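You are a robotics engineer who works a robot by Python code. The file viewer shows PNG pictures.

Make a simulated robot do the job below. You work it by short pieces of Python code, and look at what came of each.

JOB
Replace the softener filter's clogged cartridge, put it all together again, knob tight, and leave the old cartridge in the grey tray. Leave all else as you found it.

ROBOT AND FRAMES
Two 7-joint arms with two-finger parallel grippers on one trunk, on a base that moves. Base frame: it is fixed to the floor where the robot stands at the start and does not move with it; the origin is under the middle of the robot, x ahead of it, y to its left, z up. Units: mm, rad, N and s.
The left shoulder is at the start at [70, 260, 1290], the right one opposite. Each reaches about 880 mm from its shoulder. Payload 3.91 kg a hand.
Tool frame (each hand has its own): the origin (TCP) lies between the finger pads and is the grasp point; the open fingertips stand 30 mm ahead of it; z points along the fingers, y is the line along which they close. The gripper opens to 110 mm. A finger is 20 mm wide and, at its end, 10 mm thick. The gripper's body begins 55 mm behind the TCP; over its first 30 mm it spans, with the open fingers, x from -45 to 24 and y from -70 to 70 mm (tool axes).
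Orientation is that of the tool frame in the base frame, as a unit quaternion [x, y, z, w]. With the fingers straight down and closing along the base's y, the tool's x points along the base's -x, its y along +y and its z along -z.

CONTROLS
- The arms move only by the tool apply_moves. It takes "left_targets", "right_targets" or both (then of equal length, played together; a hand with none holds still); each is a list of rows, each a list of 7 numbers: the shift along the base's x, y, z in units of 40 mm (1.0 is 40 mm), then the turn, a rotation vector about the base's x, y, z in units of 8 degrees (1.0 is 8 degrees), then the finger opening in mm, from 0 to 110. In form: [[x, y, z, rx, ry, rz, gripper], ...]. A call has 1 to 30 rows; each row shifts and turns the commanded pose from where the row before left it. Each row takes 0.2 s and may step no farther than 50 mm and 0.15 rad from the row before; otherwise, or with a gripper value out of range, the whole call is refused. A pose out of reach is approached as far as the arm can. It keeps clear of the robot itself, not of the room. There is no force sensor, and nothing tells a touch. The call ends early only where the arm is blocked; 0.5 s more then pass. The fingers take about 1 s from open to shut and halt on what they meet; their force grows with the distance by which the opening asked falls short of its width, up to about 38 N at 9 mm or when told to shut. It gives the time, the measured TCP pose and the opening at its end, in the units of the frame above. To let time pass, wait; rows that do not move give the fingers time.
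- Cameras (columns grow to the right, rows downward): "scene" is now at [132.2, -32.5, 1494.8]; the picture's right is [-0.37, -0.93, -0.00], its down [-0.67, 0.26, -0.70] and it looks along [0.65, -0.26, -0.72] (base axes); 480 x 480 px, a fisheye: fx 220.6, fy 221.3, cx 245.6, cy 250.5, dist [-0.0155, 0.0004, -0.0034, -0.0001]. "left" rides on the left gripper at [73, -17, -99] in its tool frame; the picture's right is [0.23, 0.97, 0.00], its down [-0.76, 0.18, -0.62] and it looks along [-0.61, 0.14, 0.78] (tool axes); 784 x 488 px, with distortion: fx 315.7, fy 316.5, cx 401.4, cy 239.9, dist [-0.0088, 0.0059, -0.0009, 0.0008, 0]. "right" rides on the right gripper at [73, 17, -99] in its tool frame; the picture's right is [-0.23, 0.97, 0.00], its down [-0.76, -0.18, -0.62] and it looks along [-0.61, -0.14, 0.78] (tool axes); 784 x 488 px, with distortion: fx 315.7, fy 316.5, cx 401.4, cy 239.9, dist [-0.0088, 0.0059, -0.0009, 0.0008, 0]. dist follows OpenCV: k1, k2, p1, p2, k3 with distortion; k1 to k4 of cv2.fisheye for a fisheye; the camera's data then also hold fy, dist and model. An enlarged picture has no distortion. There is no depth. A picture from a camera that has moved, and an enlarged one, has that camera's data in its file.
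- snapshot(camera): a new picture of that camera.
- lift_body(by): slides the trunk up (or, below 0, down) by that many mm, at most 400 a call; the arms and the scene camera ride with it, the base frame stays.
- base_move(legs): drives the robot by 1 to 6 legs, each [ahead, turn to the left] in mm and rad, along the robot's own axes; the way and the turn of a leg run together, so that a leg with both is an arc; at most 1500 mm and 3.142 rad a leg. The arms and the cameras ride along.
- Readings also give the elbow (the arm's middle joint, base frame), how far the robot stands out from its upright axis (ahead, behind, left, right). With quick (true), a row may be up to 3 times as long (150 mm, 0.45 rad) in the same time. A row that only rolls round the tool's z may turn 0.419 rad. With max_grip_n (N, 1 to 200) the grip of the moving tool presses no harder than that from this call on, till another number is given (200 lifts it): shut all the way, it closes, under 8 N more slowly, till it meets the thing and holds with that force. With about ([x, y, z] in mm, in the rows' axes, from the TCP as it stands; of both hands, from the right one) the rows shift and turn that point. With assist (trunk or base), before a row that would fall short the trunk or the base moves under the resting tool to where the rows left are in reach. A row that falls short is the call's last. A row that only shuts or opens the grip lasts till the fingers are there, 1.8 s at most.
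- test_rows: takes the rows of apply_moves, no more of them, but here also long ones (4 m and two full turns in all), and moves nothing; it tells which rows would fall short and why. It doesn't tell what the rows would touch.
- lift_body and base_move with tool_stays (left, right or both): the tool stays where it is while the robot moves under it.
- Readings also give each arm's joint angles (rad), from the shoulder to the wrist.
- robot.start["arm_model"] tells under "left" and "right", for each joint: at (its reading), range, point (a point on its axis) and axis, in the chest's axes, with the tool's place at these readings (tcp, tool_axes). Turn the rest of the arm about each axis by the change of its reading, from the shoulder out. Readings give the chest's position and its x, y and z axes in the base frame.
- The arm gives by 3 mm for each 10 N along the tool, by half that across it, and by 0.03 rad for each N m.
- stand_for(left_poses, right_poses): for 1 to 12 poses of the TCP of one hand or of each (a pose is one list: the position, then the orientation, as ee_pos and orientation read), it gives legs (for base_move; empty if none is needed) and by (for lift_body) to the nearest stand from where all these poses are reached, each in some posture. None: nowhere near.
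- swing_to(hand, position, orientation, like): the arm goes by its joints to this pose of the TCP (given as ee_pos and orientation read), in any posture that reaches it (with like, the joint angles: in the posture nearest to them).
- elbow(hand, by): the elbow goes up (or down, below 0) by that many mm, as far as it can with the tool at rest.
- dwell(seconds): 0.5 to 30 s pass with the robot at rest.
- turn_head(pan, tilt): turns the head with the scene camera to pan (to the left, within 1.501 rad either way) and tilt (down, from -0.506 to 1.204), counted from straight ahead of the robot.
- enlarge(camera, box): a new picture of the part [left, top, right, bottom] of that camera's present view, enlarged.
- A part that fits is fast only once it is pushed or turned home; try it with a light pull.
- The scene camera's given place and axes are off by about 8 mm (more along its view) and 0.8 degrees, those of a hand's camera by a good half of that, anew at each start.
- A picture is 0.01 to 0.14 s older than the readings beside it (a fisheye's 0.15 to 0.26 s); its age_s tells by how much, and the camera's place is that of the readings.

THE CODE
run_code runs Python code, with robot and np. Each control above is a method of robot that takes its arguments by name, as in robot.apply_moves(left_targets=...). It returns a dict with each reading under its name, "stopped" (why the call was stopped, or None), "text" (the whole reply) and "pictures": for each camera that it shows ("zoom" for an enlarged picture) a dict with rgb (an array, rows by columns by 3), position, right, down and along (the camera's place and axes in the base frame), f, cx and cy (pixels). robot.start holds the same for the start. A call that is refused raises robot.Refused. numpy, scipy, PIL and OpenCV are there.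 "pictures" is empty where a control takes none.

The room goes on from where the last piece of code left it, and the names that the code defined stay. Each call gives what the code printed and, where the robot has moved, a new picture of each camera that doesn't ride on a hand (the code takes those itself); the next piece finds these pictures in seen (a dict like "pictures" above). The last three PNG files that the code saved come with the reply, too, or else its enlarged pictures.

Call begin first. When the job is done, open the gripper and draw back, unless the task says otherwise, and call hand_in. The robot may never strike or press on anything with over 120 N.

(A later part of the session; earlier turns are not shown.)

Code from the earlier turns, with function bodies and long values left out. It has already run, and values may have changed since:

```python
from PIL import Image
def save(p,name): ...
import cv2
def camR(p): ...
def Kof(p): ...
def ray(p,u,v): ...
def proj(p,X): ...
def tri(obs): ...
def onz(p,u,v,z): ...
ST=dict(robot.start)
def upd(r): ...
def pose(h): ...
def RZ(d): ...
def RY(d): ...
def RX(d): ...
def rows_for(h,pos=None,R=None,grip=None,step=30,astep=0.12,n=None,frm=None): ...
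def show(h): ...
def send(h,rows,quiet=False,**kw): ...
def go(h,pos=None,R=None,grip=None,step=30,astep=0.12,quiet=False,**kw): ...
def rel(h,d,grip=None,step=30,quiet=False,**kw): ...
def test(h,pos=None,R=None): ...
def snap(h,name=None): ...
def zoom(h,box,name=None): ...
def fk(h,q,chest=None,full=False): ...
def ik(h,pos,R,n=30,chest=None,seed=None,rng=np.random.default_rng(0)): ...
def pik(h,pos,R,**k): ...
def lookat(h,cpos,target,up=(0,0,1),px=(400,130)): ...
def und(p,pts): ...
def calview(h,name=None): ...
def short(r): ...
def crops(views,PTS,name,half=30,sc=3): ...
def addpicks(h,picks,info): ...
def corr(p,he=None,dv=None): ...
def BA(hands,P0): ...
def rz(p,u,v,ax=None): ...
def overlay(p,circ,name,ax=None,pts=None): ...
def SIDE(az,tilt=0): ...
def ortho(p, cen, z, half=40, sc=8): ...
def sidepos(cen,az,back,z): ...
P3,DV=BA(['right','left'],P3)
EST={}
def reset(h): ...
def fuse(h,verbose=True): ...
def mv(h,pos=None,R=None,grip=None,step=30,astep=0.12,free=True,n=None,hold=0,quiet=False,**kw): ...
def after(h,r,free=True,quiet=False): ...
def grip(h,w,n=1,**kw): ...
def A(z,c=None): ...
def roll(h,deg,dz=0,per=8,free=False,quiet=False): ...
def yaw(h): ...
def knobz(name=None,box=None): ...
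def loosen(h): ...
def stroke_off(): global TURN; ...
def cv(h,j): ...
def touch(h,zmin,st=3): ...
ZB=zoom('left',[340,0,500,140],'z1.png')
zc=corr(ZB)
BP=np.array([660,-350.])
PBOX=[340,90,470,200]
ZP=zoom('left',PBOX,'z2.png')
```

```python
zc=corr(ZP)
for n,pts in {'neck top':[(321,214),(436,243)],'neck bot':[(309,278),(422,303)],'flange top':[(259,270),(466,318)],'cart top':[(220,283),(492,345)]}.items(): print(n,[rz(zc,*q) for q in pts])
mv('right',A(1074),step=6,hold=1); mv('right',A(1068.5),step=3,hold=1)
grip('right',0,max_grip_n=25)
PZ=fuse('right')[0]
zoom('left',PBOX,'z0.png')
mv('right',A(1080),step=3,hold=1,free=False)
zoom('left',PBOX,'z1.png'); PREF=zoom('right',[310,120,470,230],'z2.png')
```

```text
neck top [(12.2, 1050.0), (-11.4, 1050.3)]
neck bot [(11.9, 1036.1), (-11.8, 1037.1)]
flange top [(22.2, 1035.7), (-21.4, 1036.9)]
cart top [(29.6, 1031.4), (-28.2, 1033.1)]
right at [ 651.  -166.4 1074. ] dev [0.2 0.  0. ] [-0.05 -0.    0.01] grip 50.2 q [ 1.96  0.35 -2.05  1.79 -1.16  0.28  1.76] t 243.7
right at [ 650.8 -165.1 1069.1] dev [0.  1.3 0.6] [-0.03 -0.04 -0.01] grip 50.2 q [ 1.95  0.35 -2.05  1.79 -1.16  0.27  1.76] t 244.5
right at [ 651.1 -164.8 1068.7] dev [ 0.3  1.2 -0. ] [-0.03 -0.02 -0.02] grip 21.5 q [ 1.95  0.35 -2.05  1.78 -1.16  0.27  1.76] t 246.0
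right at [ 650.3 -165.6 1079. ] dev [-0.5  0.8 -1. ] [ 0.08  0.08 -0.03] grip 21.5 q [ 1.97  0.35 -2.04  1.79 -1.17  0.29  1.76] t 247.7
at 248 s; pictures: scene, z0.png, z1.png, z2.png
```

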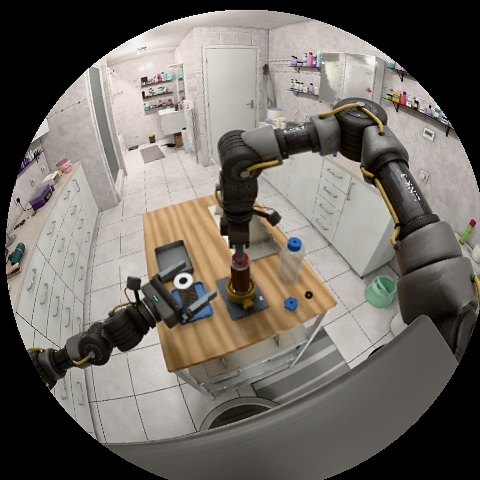

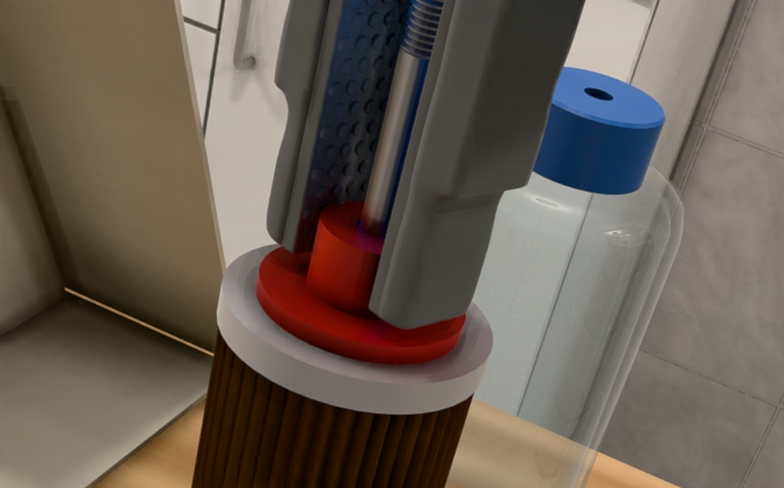

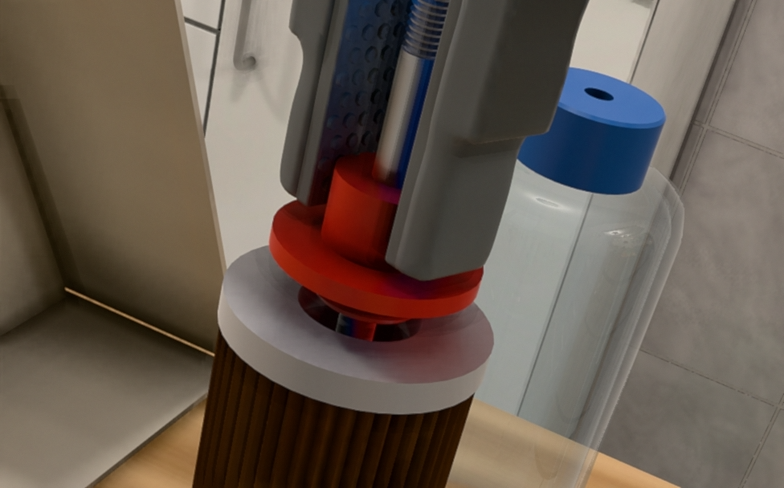

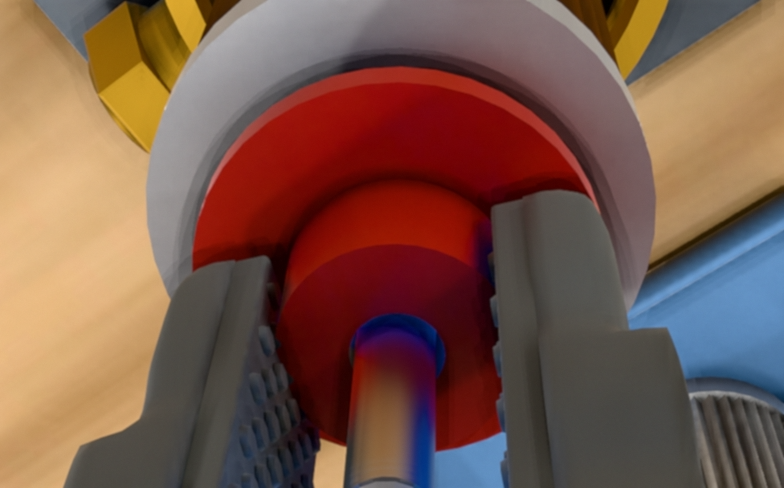

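```python
mv('right',A(1130),step=8,free=False); mv('right',A(1165),step=10,hold=1)
zoom('left',[350,20,480,130],'z1.png')
mv('right',[600,-290,1200],step=25)
def lookat2(h,cpos,target,xhint,px=(400,100)):
    return lookat(h,np.array(cpos,float),target,up=xhint,px=px)
for c,xh in (([560,-400,1200],(0,0,-1)),([580,-400,1180],(0,0,-1)),([520,-380,1200],(0,0,-1)),([580,-420,1250],(0,0,1))):
    P,R=lookat2('right',c,[651,-166,1000],xh); print(c,P.round(),R.as_matrix()[:,2].round(2)); pik('right',P,R,n=3,seed=np.array(ST['right_joint angles'])); test('right',P,R)
```

```text
right at [ 650.2 -166.3 1129.8] dev [-0.6  0.1 -0.2] [ 0.13 -0.02  0.  ] grip 21.5 q [ 2.07  0.36 -2.02  1.78 -1.22  0.4   1.75] t 249.5
right at [ 650.2 -168.1 1166.3] dev [-0.6 -1.7  1.3] [ 0.06  0.1  -0.01] grip 21.5 q [ 2.13  0.35 -1.99  1.76 -1.26  0.47  1.72] t 250.9
right at [ 600.  -289.8 1200.5] dev [0.  0.2 0.5] [-0.07  0.04 -0.02] grip 21.5 q [ 2.34  0.65 -2.13  1.99 -1.28  0.52  1.6 ] t 252.8
[560, -400, 1200] [ 613. -293. 1165.] [ 0.16  0.59 -0.79]
0.44 [ 1.88  1.14 -1.67  2.02 -1.03  0.42  1.42] elbow [ 374. -591. 1346.]
0.11 [2.38 0.07 2.46 2.02 1.17 0.39 1.83] elbow [ 474. -307. 1547.]
every row is in reach
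[580, -400, 1180] [ 625. -288. 1149.] [ 0.12  0.63 -0.77]
0.47 [ 1.8   1.11 -1.66  1.95 -1.    0.45  1.3 ] elbow [ 386. -586. 1335.]
every row is in reach
[520, -380, 1200] [ 591. -284. 1165.] [ 0.26  0.55 -0.79]
0.31 [ 1.86  1.19 -1.61  2.2  -1.02  0.26  1.68] elbow [ 358. -601. 1339.]
every row is in reach
[580, -420, 1250] [ 584. -367. 1137.] [ 0.3   0.82 -0.49]
none
right hand would fall short: row 16, 17, 18, 19, 20, 21, 22, 23 (row 16: joint 5, 7 at its end (1 is at the shoulder); short by 1.0 mm and 0.052 rad; another posture of the arm reaches the last pose; with assist the robot looks for a place from which the rows are in reach)
at 253 s; pictures: scene, z1.png
```

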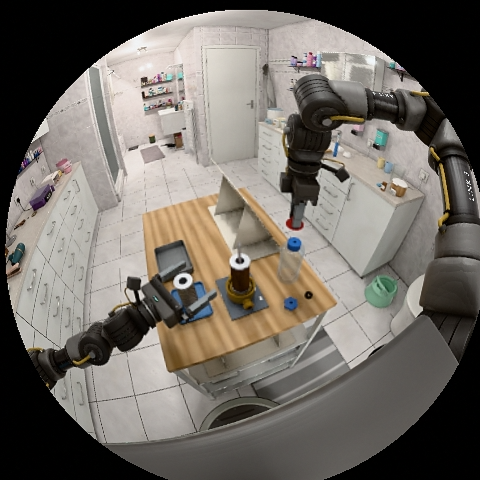

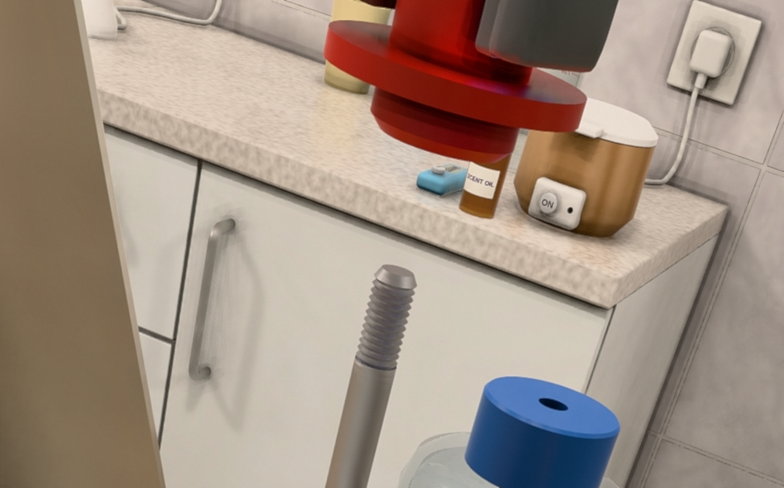

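```python
P,R=lookat2('right',[540,-400,1190],[651,-166,1020],(0,0,-1),px=(540,130)); print(P.round(),R.as_matrix()[:,2].round(2))
pik('right',P,R,n=2,seed=np.array(ST['right_joint angles'])); test('right',P,R)
ROBS=(P,R)
mv('right',P,R,hold=1)
snap('right','r.png')
```

```text
[ 631. -321. 1158.] [ 0.52  0.34 -0.78]
0.27 [ 1.89  1.19 -1.66  2.24 -1.06 -0.1   1.61] elbow [ 356. -601. 1343.]
every row is in reach
right at [ 630.3 -321.4 1158.5] dev [-0.8 -0.3  0.5] [-0.12 -0.09  0.14] grip 21.5 q [ 2.2   1.16 -2.09  2.24 -0.88 -0.09  1.62] t 254.5
at 254 s; pictures: scene, r.png
```

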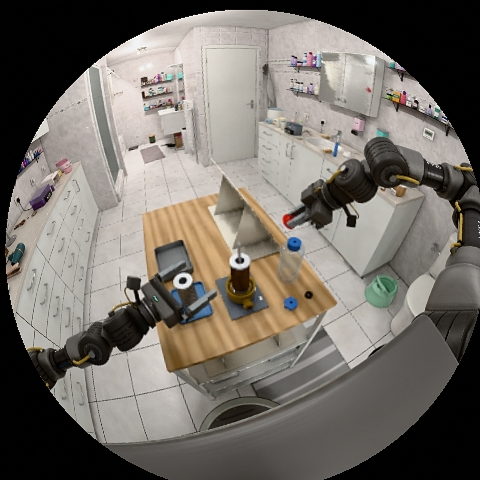

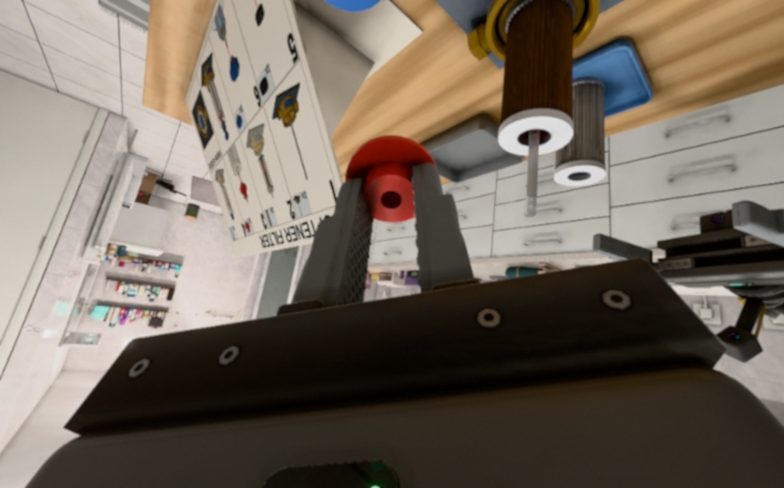

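```python
RG=SIDE(-50,20); zg=RG.as_matrix()[:,2]
G=A(1000)
for P in (G,A(1215),G-110*zg): pik('left',P,RG,n=1,seed=np.array(ST['left_joint angles']))
mv('left',G-130*zg+[0,0,30],RG,grip=88)
mv('left',G-100*zg,RG,step=15); mv('left',G-60*zg,step=12,hold=1)
pl=corr(snap('left')); overlay(pl,[(29,1032)],'o.png'); snap('right','r.png')
```

```text
0.54 [ 1.01  0.13 -1.62  1.71  0.11 -0.78 -2.04] elbow [ 517.  280. 1087.]
0.49 [ 1.55  0.09 -1.42  1.91 -0.73 -0.85 -1.09] elbow [ 577.  263. 1289.]
0.38 [ 0.9   0.34 -1.53  2.13  0.13 -0.97 -2.2 ] elbow [ 486.  357. 1063.]
left at [ 572.2  -72.9 1072.3] dev [-0.1 -0.  -2.1] [-0.11  0.2   0.05] grip 88.1 q [ 0.92  0.37 -1.44  2.25 -0.08 -1.07 -2.04] t 255.7
left at [ 589.8  -93.5 1032.3] dev [-0.6  0.9 -1.9] [-0.04  0.22 -0.11] grip 88.1 q [ 0.83  0.32 -1.45  2.1   0.07 -0.95 -2.22] t 257.0
left at [ 614.3 -123.4 1018.7] dev [-0.2 -0.2 -1.8] [-0.09  0.14 -0.04] grip 88.1 q [ 0.85  0.25 -1.44  1.95  0.05 -0.88 -2.2 ] t 258.2
at 258 s; pictures: scene, o.png, r.png
```

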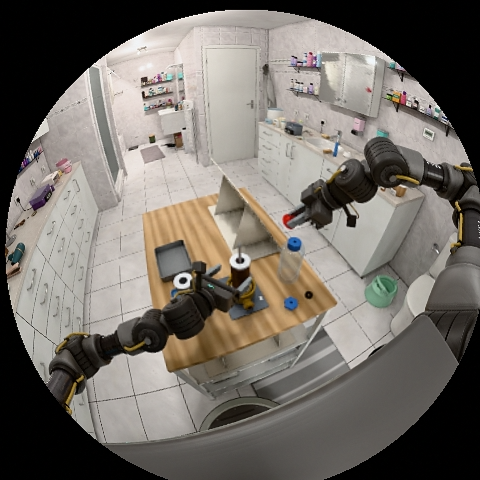

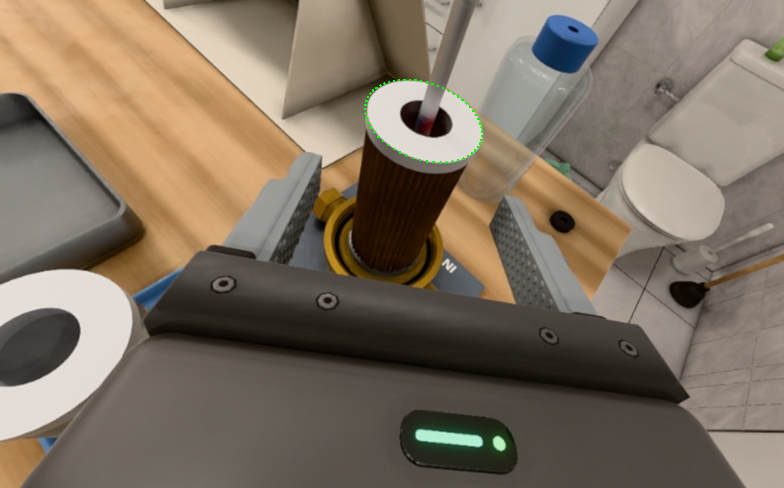

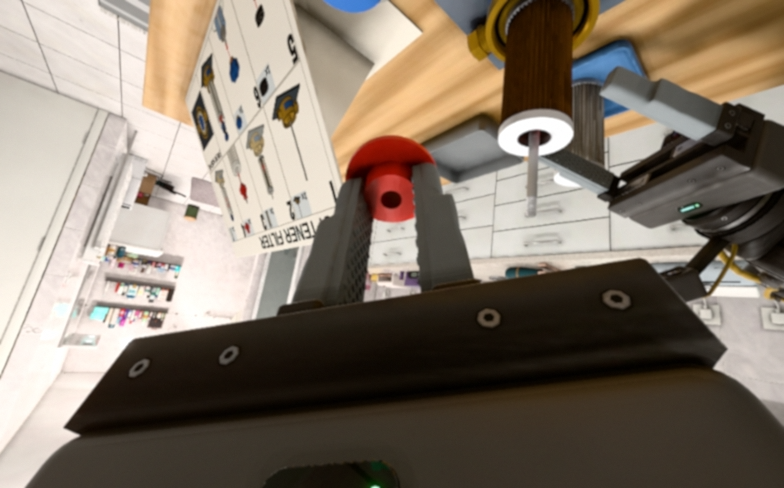

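```python
mv('left',G-30*zg,step=10); mv('left',G-10*zg,step=8); mv('left',G,step=5,hold=1)
grip('left',0,max_grip_n=28)
CPOSE=fuse('left'); print(CPOSE[0])
CREF0=snap('left','l0.png')
mv('left',A(1008),step=3,free=False,hold=1); mv('left',A(1022),step=5,free=False,hold=1)
CREF=snap('left','l.png'); snap('right','r.png')
```

```text
left at [ 633.3 -142.9 1010.3] dev [0.6 2.  0. ] [-0.01  0.1  -0.05] grip 88.1 q [ 0.86  0.19 -1.44  1.84  0.04 -0.83 -2.19] t 259.3
left at [ 644.8 -159.2 1003.7] dev [-0.   0.   0.2] [ 0.    0.14 -0.05] grip 88.1 q [ 0.86  0.15 -1.44  1.76  0.03 -0.79 -2.19] t 260.4
left at [ 649.3 -166.9  999.8] dev [-1.5 -0.5 -0.2] [-0.05  0.05 -0.07] grip 88.1 q [ 0.87  0.13 -1.44  1.72  0.03 -0.77 -2.19] t 261.4
left at [ 650.4 -166.7  999.8] dev [ 0.1 -0.2 -0.1] [0.02 0.02 0.04] grip 57.1 q [ 0.87  0.13 -1.44  1.72  0.03 -0.77 -2.19] t 262.7
[ 650.44170347 -166.72605553  999.78176877]
left at [ 651.5 -166.8 1007.7] dev [ 0.7 -0.4 -0.3] [0.05 0.03 0.06] grip 57.1 q [ 0.88  0.13 -1.43  1.73  0.   -0.78 -2.17] t 263.8
left at [ 652.3 -166.5 1021.2] dev [ 1.5 -0.1 -0.8] [0.03 0.04 0.02] grip 57.1 q [ 0.9   0.13 -1.4   1.75 -0.04 -0.81 -2.14] t 264.8
at 265 s; pictures: scene, l0.png, l.png, r.png
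```

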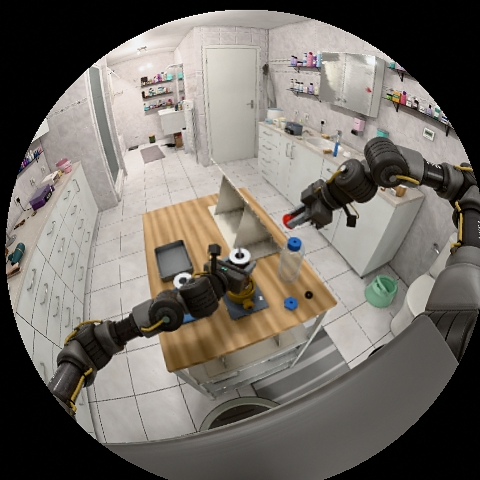

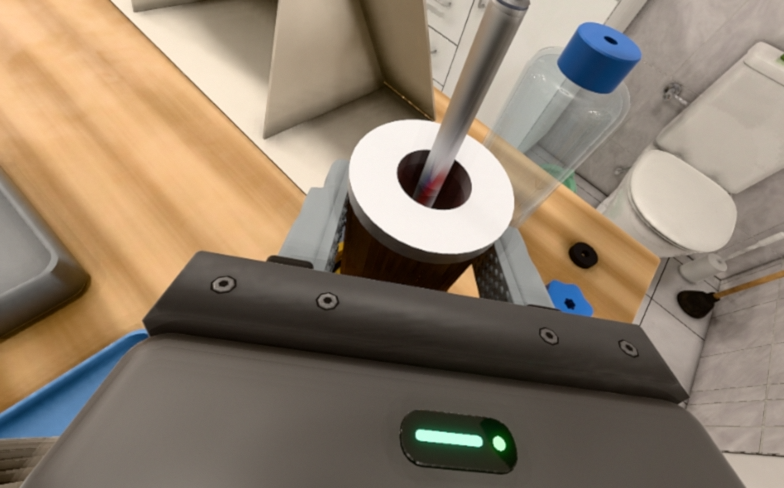

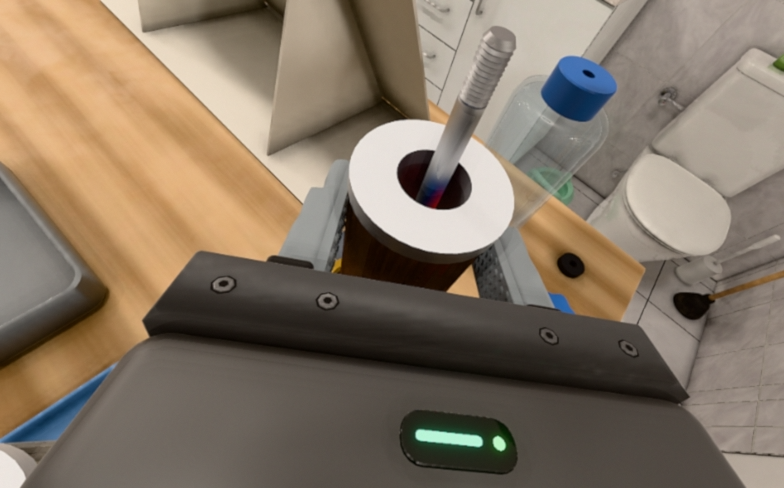

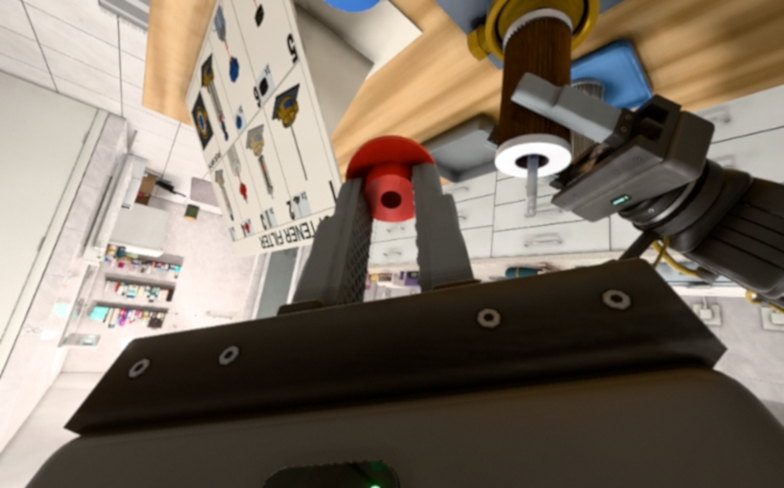

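```python
test('left',A(1215))
mv('left',A(1090),step=12); mv('left',A(1160),step=12); mv('left',A(1215),step=12,hold=1)
snap('right','r.png'); ZC=zoom('right',[460,170,620,290],'z1.png')
```

```text
every row is in reach
left at [ 649.6 -168.4 1088.9] dev [-1.2 -2.  -1.1] [ 0.04  0.03 -0.02] grip 57.1 q [ 0.98  0.11 -1.27  1.85 -0.31 -0.92 -1.94] t 266.3
left at [ 651.9 -167.1 1160.9] dev [ 1.1 -0.7  0.9] [-0.02  0.07 -0.03] grip 57.1 q [ 1.1   0.05 -1.1   1.89 -0.72 -0.98 -1.62] t 267.9
left at [ 650.8 -166.3 1213.7] dev [-0.   0.1 -1.3] [ 0.39 -0.22  0.07] grip 57.1 q [ 1.2  -0.   -0.99  1.89 -1.03 -0.97 -1.37] t 269.5
at 270 s; pictures: scene, r.png, z1.png
```

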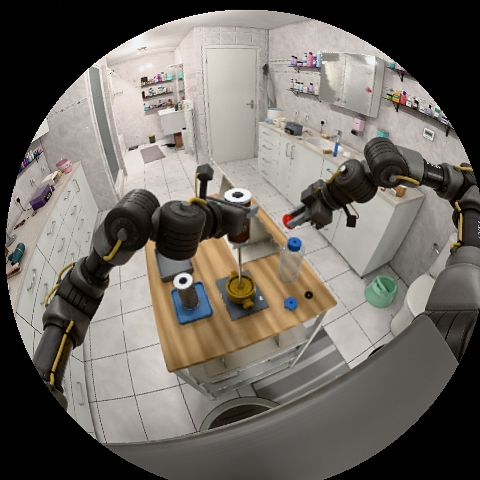

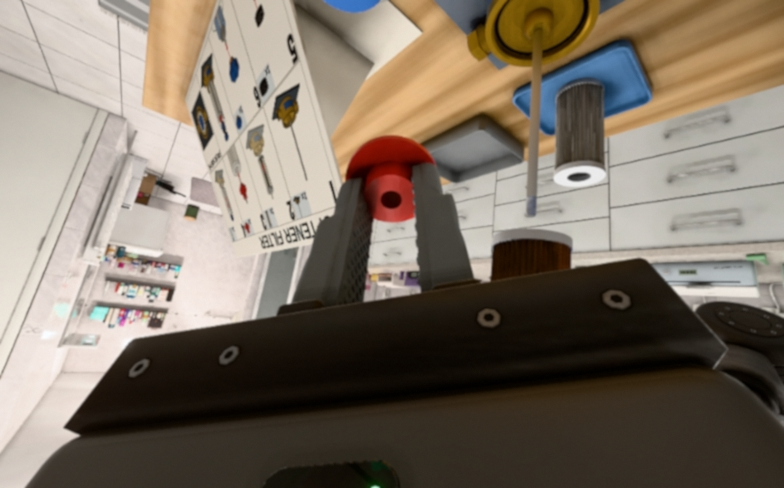

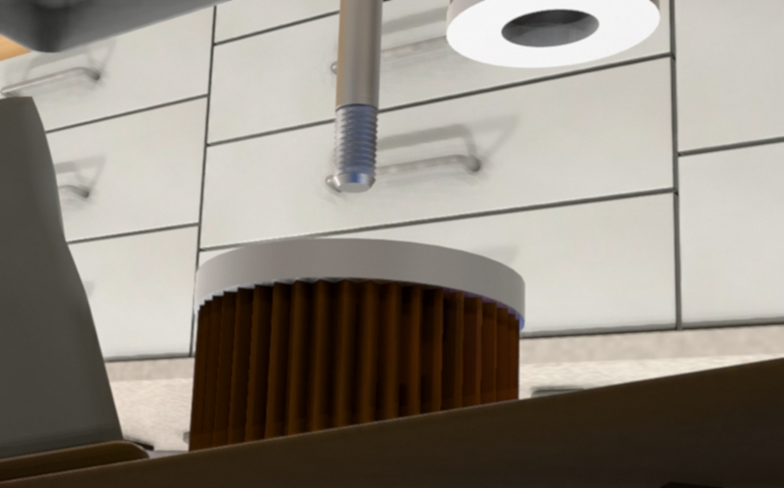

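```python
zc=corr(ZC); print('bottom',rz(zc,196,272),rz(zc,524,288),'rod',rz(zc,354,183))
a=cv('left',4); b=cv('left',5); c=cv('left',6)
print('tray far-left',tri([(a,52,43),(b,39,162),(c,21,180)]))
print('tray near-left',tri([(a,168,158),(b,104,262),(c,57,278)]))
print('tray far-right',tri([(b,155,126),(c,153,156)]))
print('tray near-right',onz(a,251,88,890))
TP=np.array([858,28.]); RT=SIDE(-40,20)
pik('left',A(956,TP),RT,n=1,seed=np.array([1.0,0.3,-1.5,1.4,0.1,-0.5,-2.0]))
mv('left',[680,-60,1215],step=20)
test('left',A(1100,TP),RT)
```

```text
bottom (-27.8, 1119.9) (29.8, 1120.9) rod (0.5, 1099.9)
tray far-left (array([949. ,  98.1, 896.7]), [2.3, 0.6, 1.9])
tray near-left (array([777.8,  81.7, 906.7]), [1.7, 1.3, 1.3])
tray far-right (array([955.8, -22.7, 898. ]), [0.5, 0.5])
tray near-right [801.4 -36.5 890. ]
0.75 [ 1.05  0.35 -1.48  1.22 -0.01 -0.22 -1.94] elbow [ 517.  360. 1111.]
left at [ 681.6  -60.9 1214.1] dev [ 1.6 -0.9 -0.9] [ 0.3  -0.2   0.04] grip 57.1 q [ 1.18  0.26 -0.88  2.03 -1.08 -0.78 -1.36] t 271.4
every row is in reach
at 271 s; pictures: scene
```

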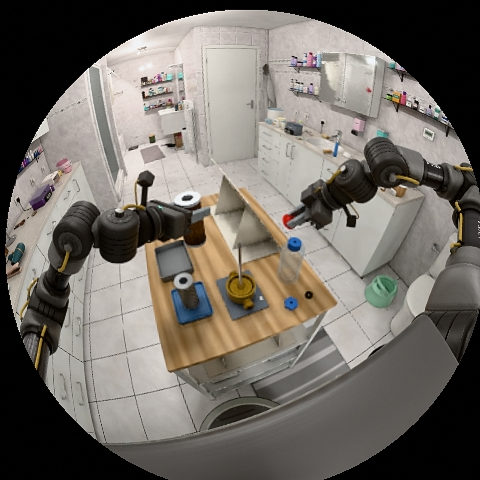

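```python
TP=np.array([860,30.])
mv('left',A(1140,TP),RT,step=25); mv('left',A(1020,TP),step=20,hold=1)
snap('left','l.png'); zoom('scene',[140,225,230,320],'z1.png')
```

```text
left at [ 858.3   28.9 1142. ] dev [-1.7 -1.1  2. ] [-0.03 -0.26 -0.21] grip 57.1 q [ 1.06  0.33 -0.84  1.48 -0.62 -0.52 -2.  ] t 273.8
left at [ 860.9   30.  1018.6] dev [ 0.9 -0.  -1.4] [-0.04 -0.15 -0.1 ] grip 57.1 q [ 0.89  0.31 -0.93  1.33 -0.36 -0.36 -2.23] t 275.6
at 276 s; pictures: scene, l.png, z1.png
```

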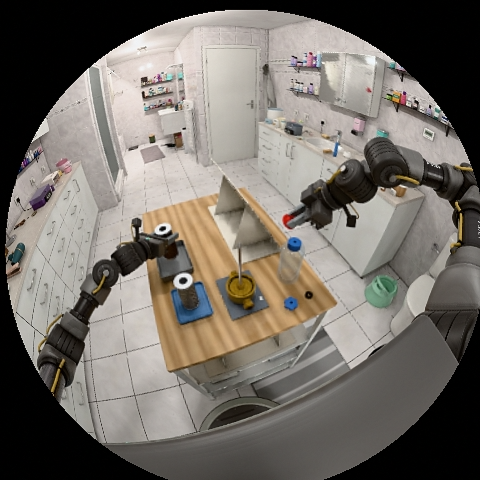

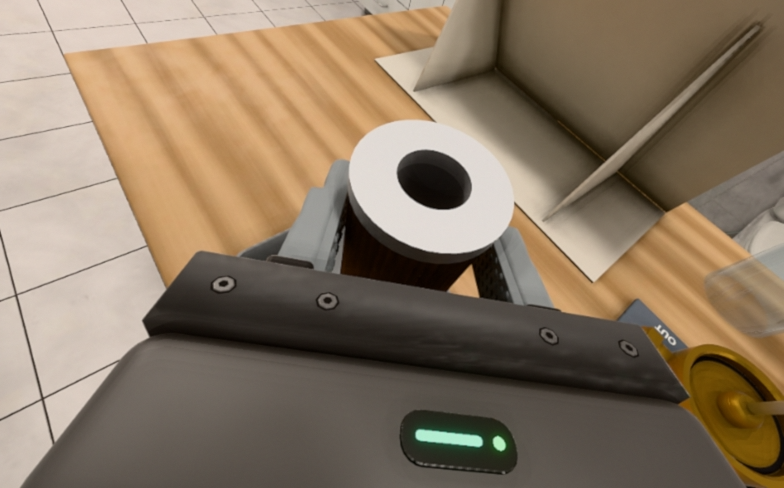

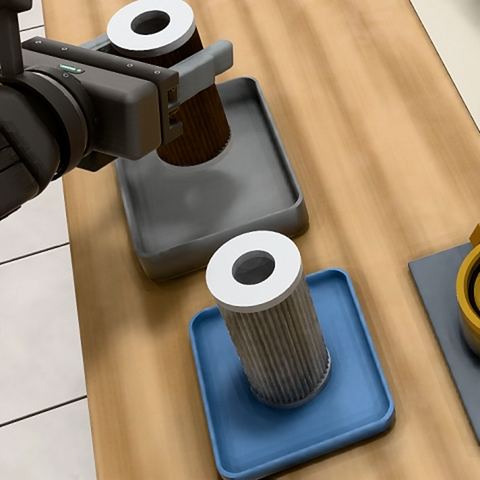

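```python
mv('left',A(980,TP),step=12); mv('left',A(964,TP),step=5,hold=1)
touch('left',950,st=2)
zoom('scene',[140,225,230,320],'z1.png')
```

```text
left at [859.8  30.8 978.3] dev [-0.2  0.8 -1.7] [ 0.03 -0.15 -0.07] grip 57.1 q [ 0.85  0.29 -0.96  1.26 -0.29 -0.29 -2.28] t 276.7
left at [860.1  29.7 963.5] dev [ 0.1 -0.3 -0.5] [ 0.07 -0.11 -0.11] grip 57.1 q [ 0.84  0.28 -0.98  1.22 -0.26 -0.26 -2.3 ] t 277.9
left at [860.2  30.3 962. ] dev [0.2 0.4 0.1] [-0.02 -0.05 -0.05] grip 56.9 q [ 0.84  0.28 -0.98  1.22 -0.26 -0.26 -2.31] t 278.5
left at [859.3  30.3 960.4] dev [-0.8  0.4  0.5] [-0.02 -0.03 -0.04] grip 56.9 q [ 0.83  0.28 -0.98  1.21 -0.26 -0.26 -2.31] t 279.3
left at [861.3  30.2 958.4] dev [1.2 0.3 0.5] [-0.01 -0.03 -0.05] grip 56.9 q [ 0.83  0.28 -0.98  1.21 -0.26 -0.25 -2.31] t 280.0
left at [861.4  30.1 958.2] dev [1.4 0.2 2.3] [ 0.01 -0.05 -0.09] grip 57.1 q [ 0.83  0.28 -0.98  1.2  -0.26 -0.25 -2.31] t 280.7
contact at 958.2
at 281 s; pictures: scene, z1.png
```

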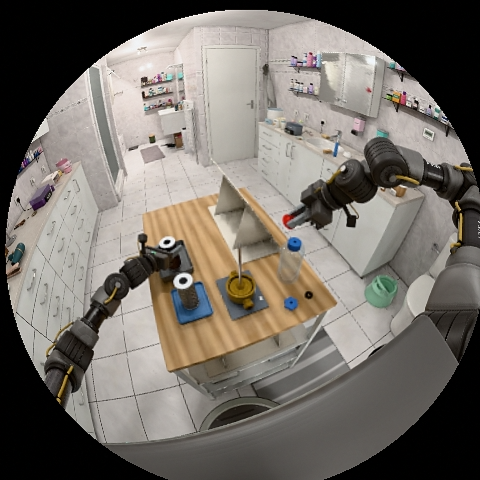

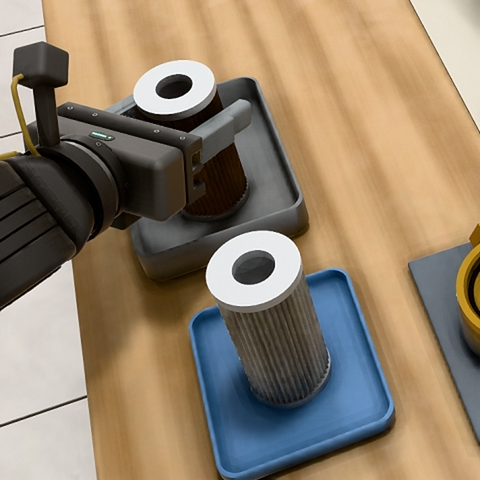

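```python
EST['left'][0][2]=956
mv('left',EST['left'][0]+[0,0,1.5],free=False,hold=1)
grip('left',88); loosen('left')
zt=RT.as_matrix()[:,2]
mv('left',A(958,TP)-80*zt+[0,0,10],step=12,hold=1)
snap('left','l0.png')
NP=P3['new'][:2].copy(); GN=A(957.5,NP)
mv('left',[730,130,1060],RG,step=25)
test('left',GN-110*zg)
mv('left',GN-110*zg+[0,0,30],step=25); mv('left',GN-65*zg,step=12,hold=1)
pl=corr(snap('left')); overlay(pl,[(29,989.5),(12,989.5)],'o.png',ax=NP)
```

```text
left at [860.1  31.  958. ] dev [0.1 1.1 0.5] [-0.05 -0.02 -0.02] grip 57.0 q [ 0.83  0.28 -0.98  1.21 -0.26 -0.25 -2.31] t 281.2
left at [860.2  30.9 957.5] dev [0.2 1.  0. ] [-0.04  0.   -0.02] grip 87.9 q [ 0.83  0.28 -0.98  1.21 -0.26 -0.25 -2.31] t 282.0
left at [801.5  76.9 996.5] dev [-0.9 -1.4  1.2] [-0.01 -0.01 -0.03] grip 87.9 q [ 0.75  0.48 -0.91  1.59 -0.33 -0.41 -2.21] t 284.0
left at [ 730.1  128.6 1060.8] dev [ 0.1 -1.4  0.8] [0.25 0.06 0.01] grip 87.9 q [ 0.78  0.73 -0.85  1.91 -0.56 -0.31 -1.99] t 285.7
every row is in reach
left at [ 605.6   84.5 1026.3] dev [-1.3  1.4  1.2] [ 0.14  0.02 -0.02] grip 87.9 q [ 0.52  0.73 -0.89  2.25 -0.39 -0.61 -2.11] t 287.4
left at [635.   50.4 979. ] dev [ 0.9 -0.2 -0.8] [0.01 0.04 0.01] grip 87.9 q [ 0.48  0.6  -0.92  2.06 -0.31 -0.55 -2.29] t 289.1
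at 289 s; pictures: scene, l0.png, o.png
```

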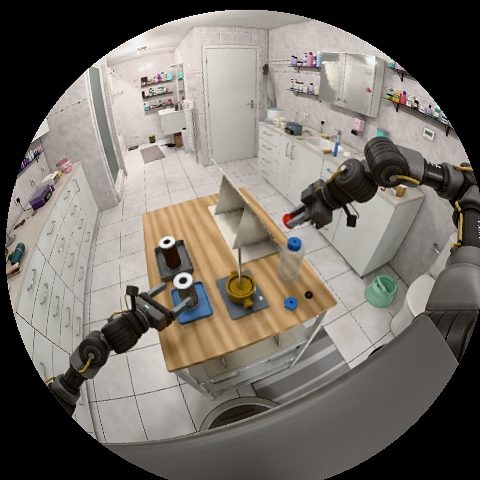

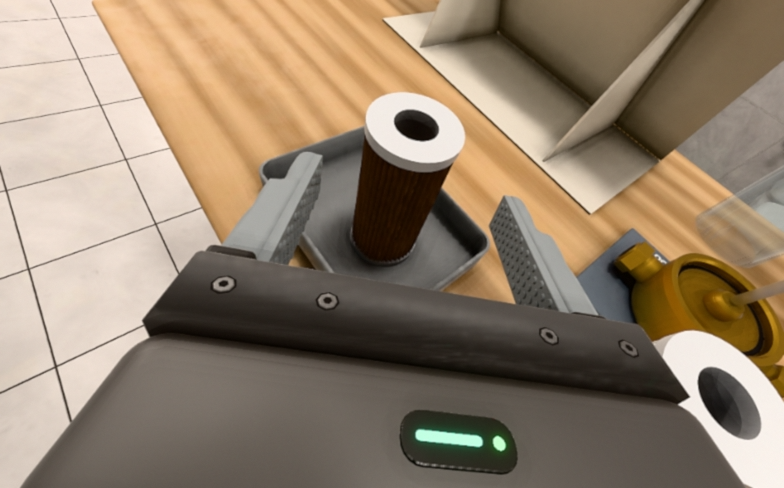

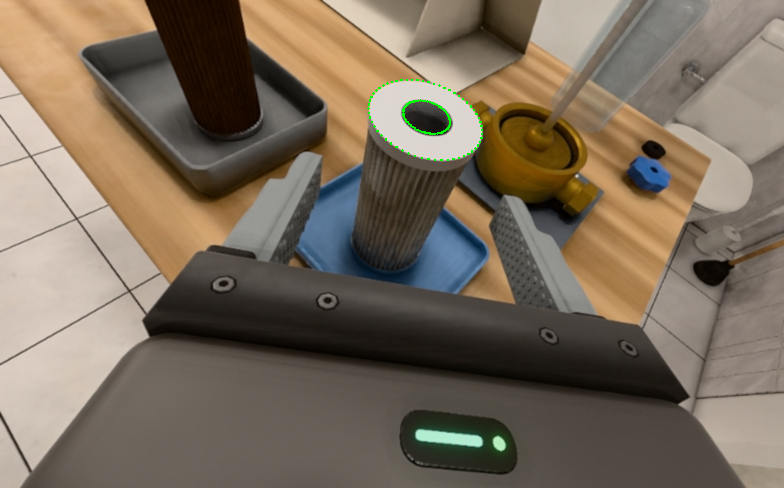

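```python
mv('left',GN-30*zg,step=10); mv('left',GN-10*zg,step=8); mv('left',GN,step=5,hold=1)
def holecen(p,seed=(380,140)):
    im=p['rgb'].astype(int); w=(im.min(2)>150).astype(np.uint8)
    n,lab=cv2.connectedComponents(w); m=(lab==lab[seed[1],seed[0]]).astype(np.uint8)
    cs,hi=cv2.findContours(m,cv2.RETR_CCOMP,cv2.CHAIN_APPROX_NONE)
    return [np.round(np.r_[e[0],e[1]],1) for e in [cv2.fitEllipse(c) for c in cs if len(c)>80]]
print('old',holecen(CREF)); print('new open',holecen(snap('left')))
grip('left',0,max_grip_n=28)
print('new held',holecen(snap('left')))
mv('left',GN+[0,0,30],step=6,hold=1,free=False)
p=snap('left','l.png'); print('new lifted',holecen(p))
```

```text
left at [655.6  25.3 967.2] dev [ 0.3 -0.2 -0.5] [0.09 0.04 0.04] grip 87.9 q [ 0.5   0.51 -0.94  1.95 -0.3  -0.53 -2.33] t 290.3
left at [667.7  10.2 960.7] dev [ 0.4 -0.9 -0.2] [ 0.01 -0.08  0.08] grip 87.9 q [ 0.52  0.46 -0.95  1.88 -0.28 -0.52 -2.36] t 291.4
left at [673.1   4.  956.6] dev [-0.3  0.1 -0.9] [0.04 0.01 0.04] grip 87.9 q [ 0.53  0.44 -0.95  1.85 -0.28 -0.51 -2.37] t 292.2
old [array([430.2, 188.1, 115.8, 167.9])]
new open [array([431.7, 184.1, 124.8, 172.8]), array([434.4, 177.5,  57.4,  79.7])]
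left at [673.1   4.2 958.4] dev [-0.1  0.3  1.2] [-0.07 -0.13  0.04] grip 56.8 q [ 0.53  0.44 -0.95  1.86 -0.28 -0.51 -2.37] t 294.4
new held [array([430.7, 185.6, 124.3, 171.6]), array([433.5, 178.9,  57.6,  79.5])]
left at [672.4   3.9 987.5] dev [-0.9 -0.  -0. ] [-0.18 -0.11  0.02] grip 56.8 q [ 0.57  0.46 -0.94  1.92 -0.34 -0.57 -2.28] t 296.0
new lifted [array([395.3, 143.3, 124.8, 335.2]), array([433.4, 178.9,  57.5,  79.4])]
at 296 s; pictures: scene, l.png
```

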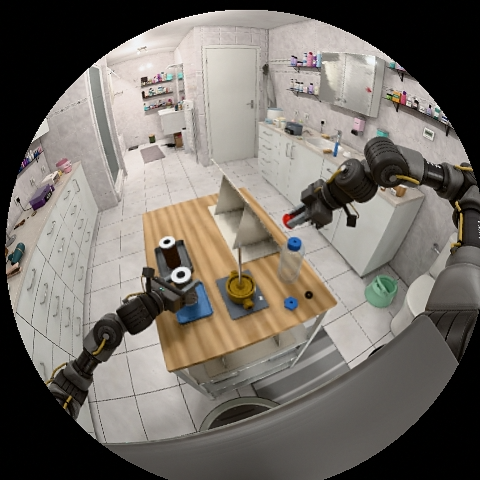

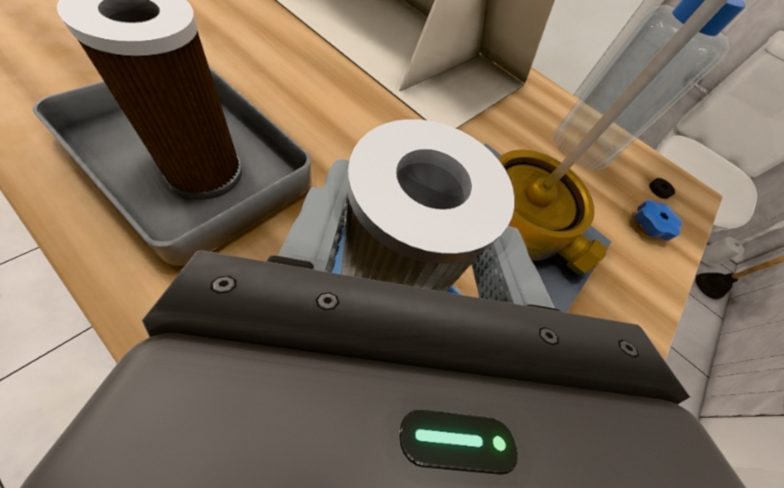

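```python
zoom('left',[480,130,640,280],'z0.png')
test('left',A(1215,[680,-30]))
mv('left',A(1100,NP),step=20); mv('left',A(1215,[680,-30]),step=20); mv('left',A(1215),step=15); mv('left',A(1203),step=5,hold=1)
ZC=zoom('right',[460,170,620,290],'z1.png'); snap('left','l.png')
```

```text
every row is in reach
left at [ 674.2    4.5 1099.2] dev [ 0.9  0.6 -0.8] [-0.19 -0.12  0.02] grip 56.8 q [ 0.83  0.47 -0.9   2.09 -0.68 -0.72 -1.83] t 297.6
left at [ 679.7  -30.7 1213.4] dev [-0.3 -0.7 -1.6] [-0.13 -0.13 -0.  ] grip 56.8 q [ 1.2   0.36 -0.91  2.09 -1.04 -0.73 -1.33] t 299.5
left at [ 649.4 -165.4 1216.5] dev [-1.4  1.   1.5] [-0.09 -0.03  0.04] grip 56.8 q [ 1.26  0.02 -1.04  1.9  -1.   -0.96 -1.31] t 302.1
left at [ 650.9 -164.7 1202.8] dev [ 0.1  1.7 -0.2] [-0.1  -0.05  0.04] grip 56.8 q [ 1.23  0.03 -1.07  1.9  -0.93 -0.96 -1.37] t 303.2
at 303 s; pictures: scene, z0.png, z1.png, l.png
```

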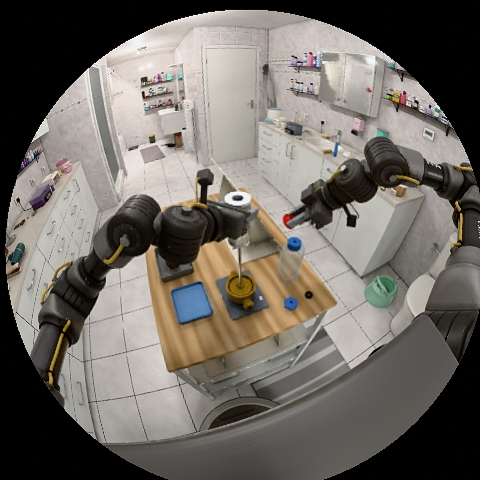

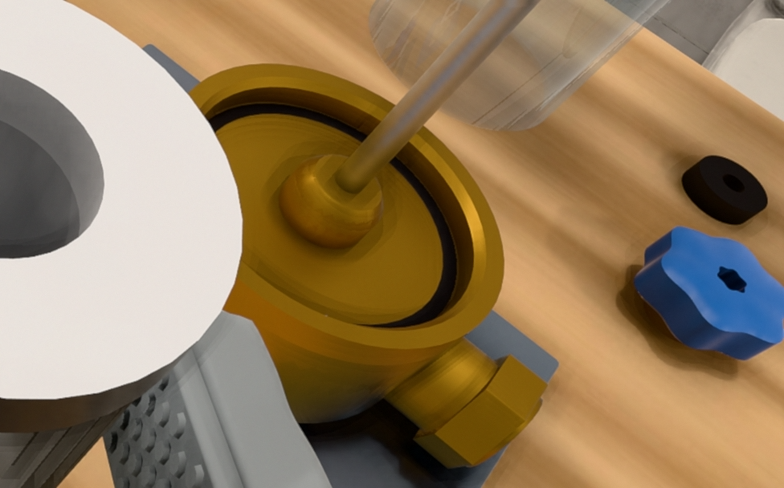

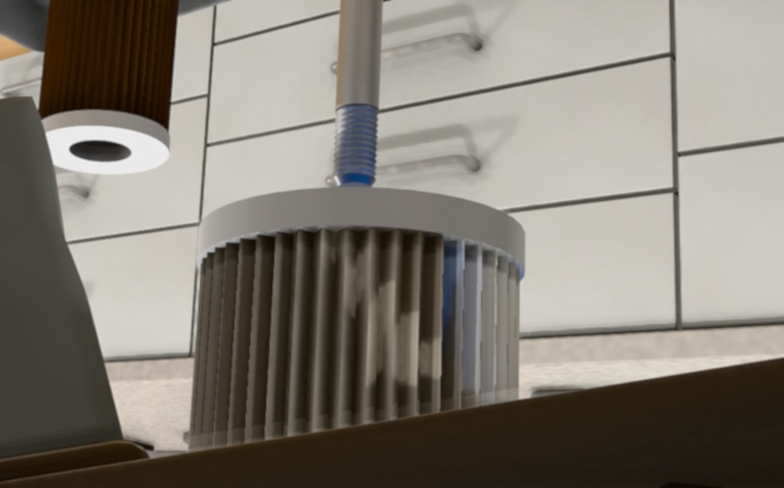

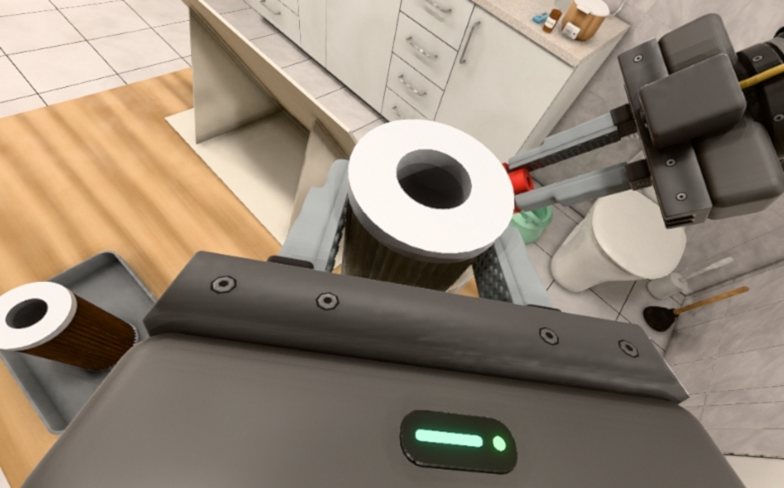

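```python
mv('left',A(1180),step=5); print(holecen(snap('left'))[-1])
mv('left',A(1120),step=10); mv('left',A(1060),step=10); mv('left',A(1035),step=8); mv('left',A(1021.5),step=4,hold=1)
p=snap('left','l.png'); snap('right','r.png')
Image.fromarray(((p['rgb'].astype(int)+CREF['rgb'])//2).astype(np.uint8)[0:300,300:560]).resize((780,900),Image.BICUBIC).save('o.png')
```

```text
left at [ 651.8 -167.1 1181.4] dev [ 1.  -0.7  1.4] [ 0.01  0.01 -0.02] grip 56.8 q [ 1.17  0.04 -1.1   1.89 -0.82 -0.97 -1.49] t 304.5
[330.   72.1   7.8 242.1]
left at [ 651.6 -166.3 1121. ] dev [0.8 0.1 1. ] [-0.06 -0.04  0.  ] grip 56.8 q [ 1.07  0.1  -1.25  1.88 -0.46 -0.96 -1.77] t 306.3
left at [ 651.2 -166.8 1061. ] dev [ 0.4 -0.4  1. ] [ 0.02  0.01 -0.05] grip 56.8 q [ 0.99  0.13 -1.4   1.82 -0.15 -0.88 -1.99] t 308.1
left at [ 651.6 -167.2 1034.8] dev [ 0.8 -0.8 -0.2] [-0.07  0.01  0.03] grip 56.8 q [ 0.96  0.13 -1.45  1.78 -0.04 -0.84 -2.06] t 309.4
left at [ 650.5 -165.6 1020. ] dev [-0.3  0.8 -1.5] [-0.03  0.1  -0.1 ] grip 56.8 q [ 0.94  0.14 -1.48  1.76  0.   -0.82 -2.1 ] t 310.7
at 311 s; pictures: scene, l.png, r.png, o.png
```

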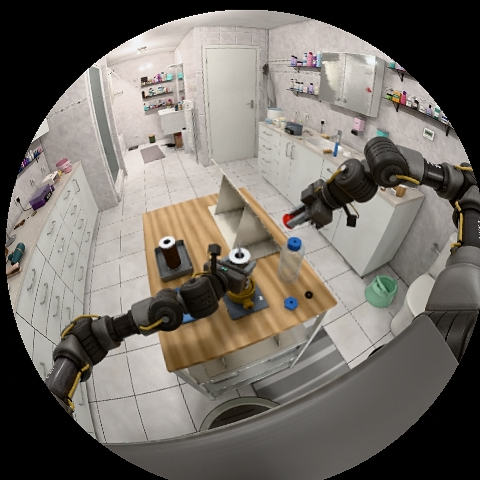

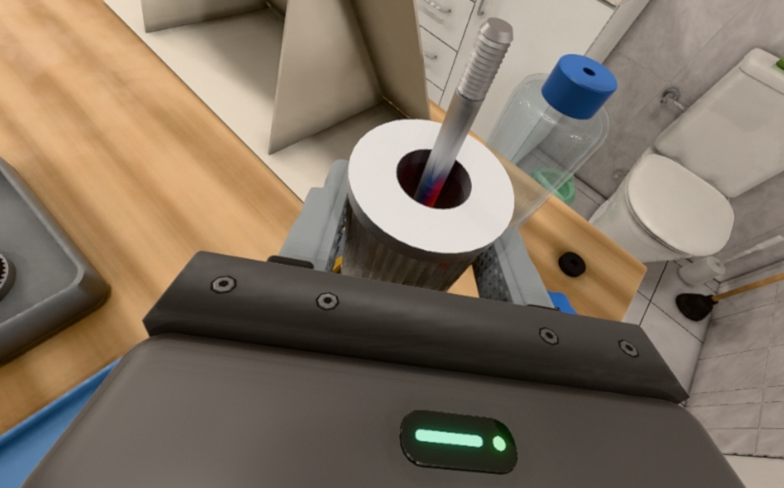

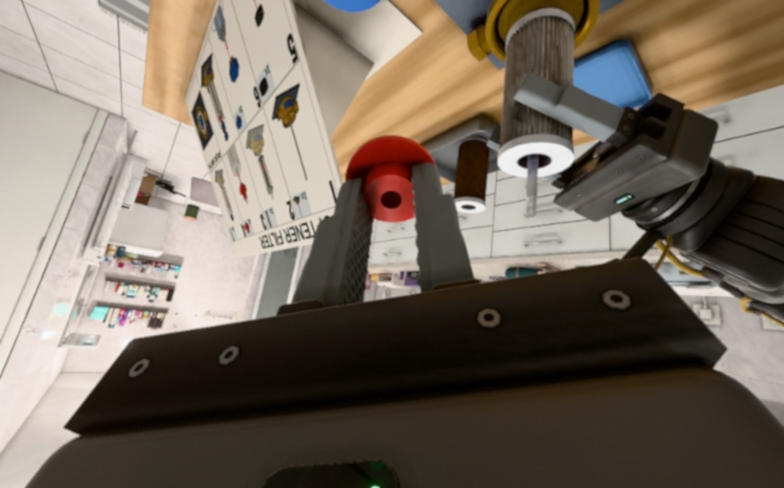

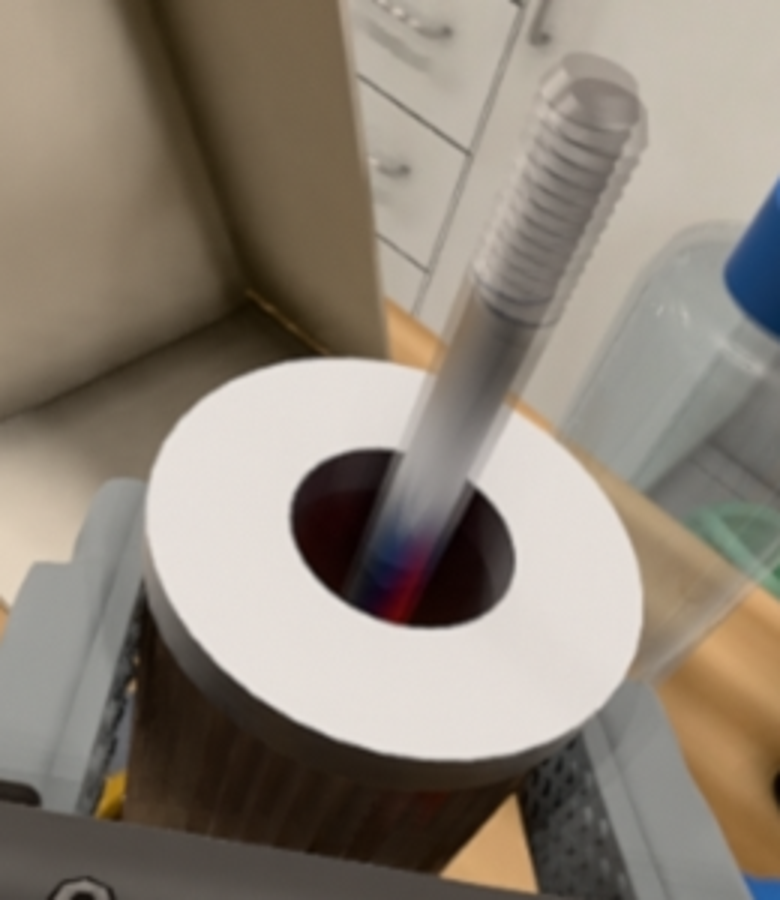

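```python
touch('left',995,st=2.5)
p=snap('left','l.png'); snap('right','r.png')
Image.fromarray(((p['rgb'].astype(int)+CREF0['rgb'])//2).astype(np.uint8)[0:300,300:560]).resize((780,900),Image.BICUBIC).save('o.png')
```

```text
left at [ 649.7 -165.5 1018.1] dev [-1.   0.7 -0.4] [ 0.02 -0.05  0.02] grip 56.8 q [ 0.94  0.14 -1.48  1.76  0.01 -0.81 -2.1 ] t 311.4
left at [ 650.7 -165.8 1016. ] dev [-0.   0.4 -0.1] [0.   0.   0.01] grip 56.8 q [ 0.94  0.14 -1.48  1.75  0.02 -0.81 -2.11] t 312.1
left at [ 650.1 -166.6 1012.9] dev [-0.6 -0.4 -0.6] [ 0.02 -0.    0.03] grip 56.8 q [ 0.93  0.14 -1.49  1.75  0.03 -0.8  -2.11] t 312.8
left at [ 650.1 -166.4 1010.7] dev [-0.6 -0.2 -0.3] [ 0.04 -0.07  0.05] grip 56.8 q [ 0.93  0.14 -1.49  1.74  0.04 -0.8  -2.12] t 313.5
left at [ 650.7 -166.2 1008.4] dev [ 0.   0.  -0.1] [ 0.03 -0.06  0.02] grip 56.8 q [ 0.93  0.14 -1.49  1.74  0.04 -0.79 -2.12] t 314.2
left at [ 651.7 -166.2 1006. ] dev [ 1. -0. -0.] [-0.02 -0.04  0.03] grip 56.8 q [ 0.92  0.14 -1.5   1.73  0.05 -0.78 -2.13] t 314.9
left at [ 649.8 -166.6 1003.2] dev [-0.9 -0.4 -0.3] [ 0.01 -0.07  0.05] grip 56.8 q [ 0.92  0.14 -1.5   1.73  0.06 -0.78 -2.13] t 315.6
left at [ 650.6 -166.8 1001. ] dev [-0.1 -0.6  0. ] [ 0.02 -0.05  0.02] grip 56.8 q [ 0.92  0.14 -1.51  1.72  0.06 -0.78 -2.14] t 316.3
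left at [ 650.  -166.1 1000.1] dev [-0.7  0.   1.5] [ 0.01 -0.11  0.02] grip 56.8 q [ 0.92  0.13 -1.51  1.72  0.07 -0.77 -2.14] t 317.0
left at [ 650.1 -166.3 1000. ] dev [-0.6 -0.1  3.9] [ 0.15 -0.08  0.  ] grip 56.8 q [ 0.92  0.13 -1.51  1.72  0.07 -0.78 -2.14] t 317.7
contact at 1000.0
at 318 s; pictures: scene, l.png, r.png, o.png
```

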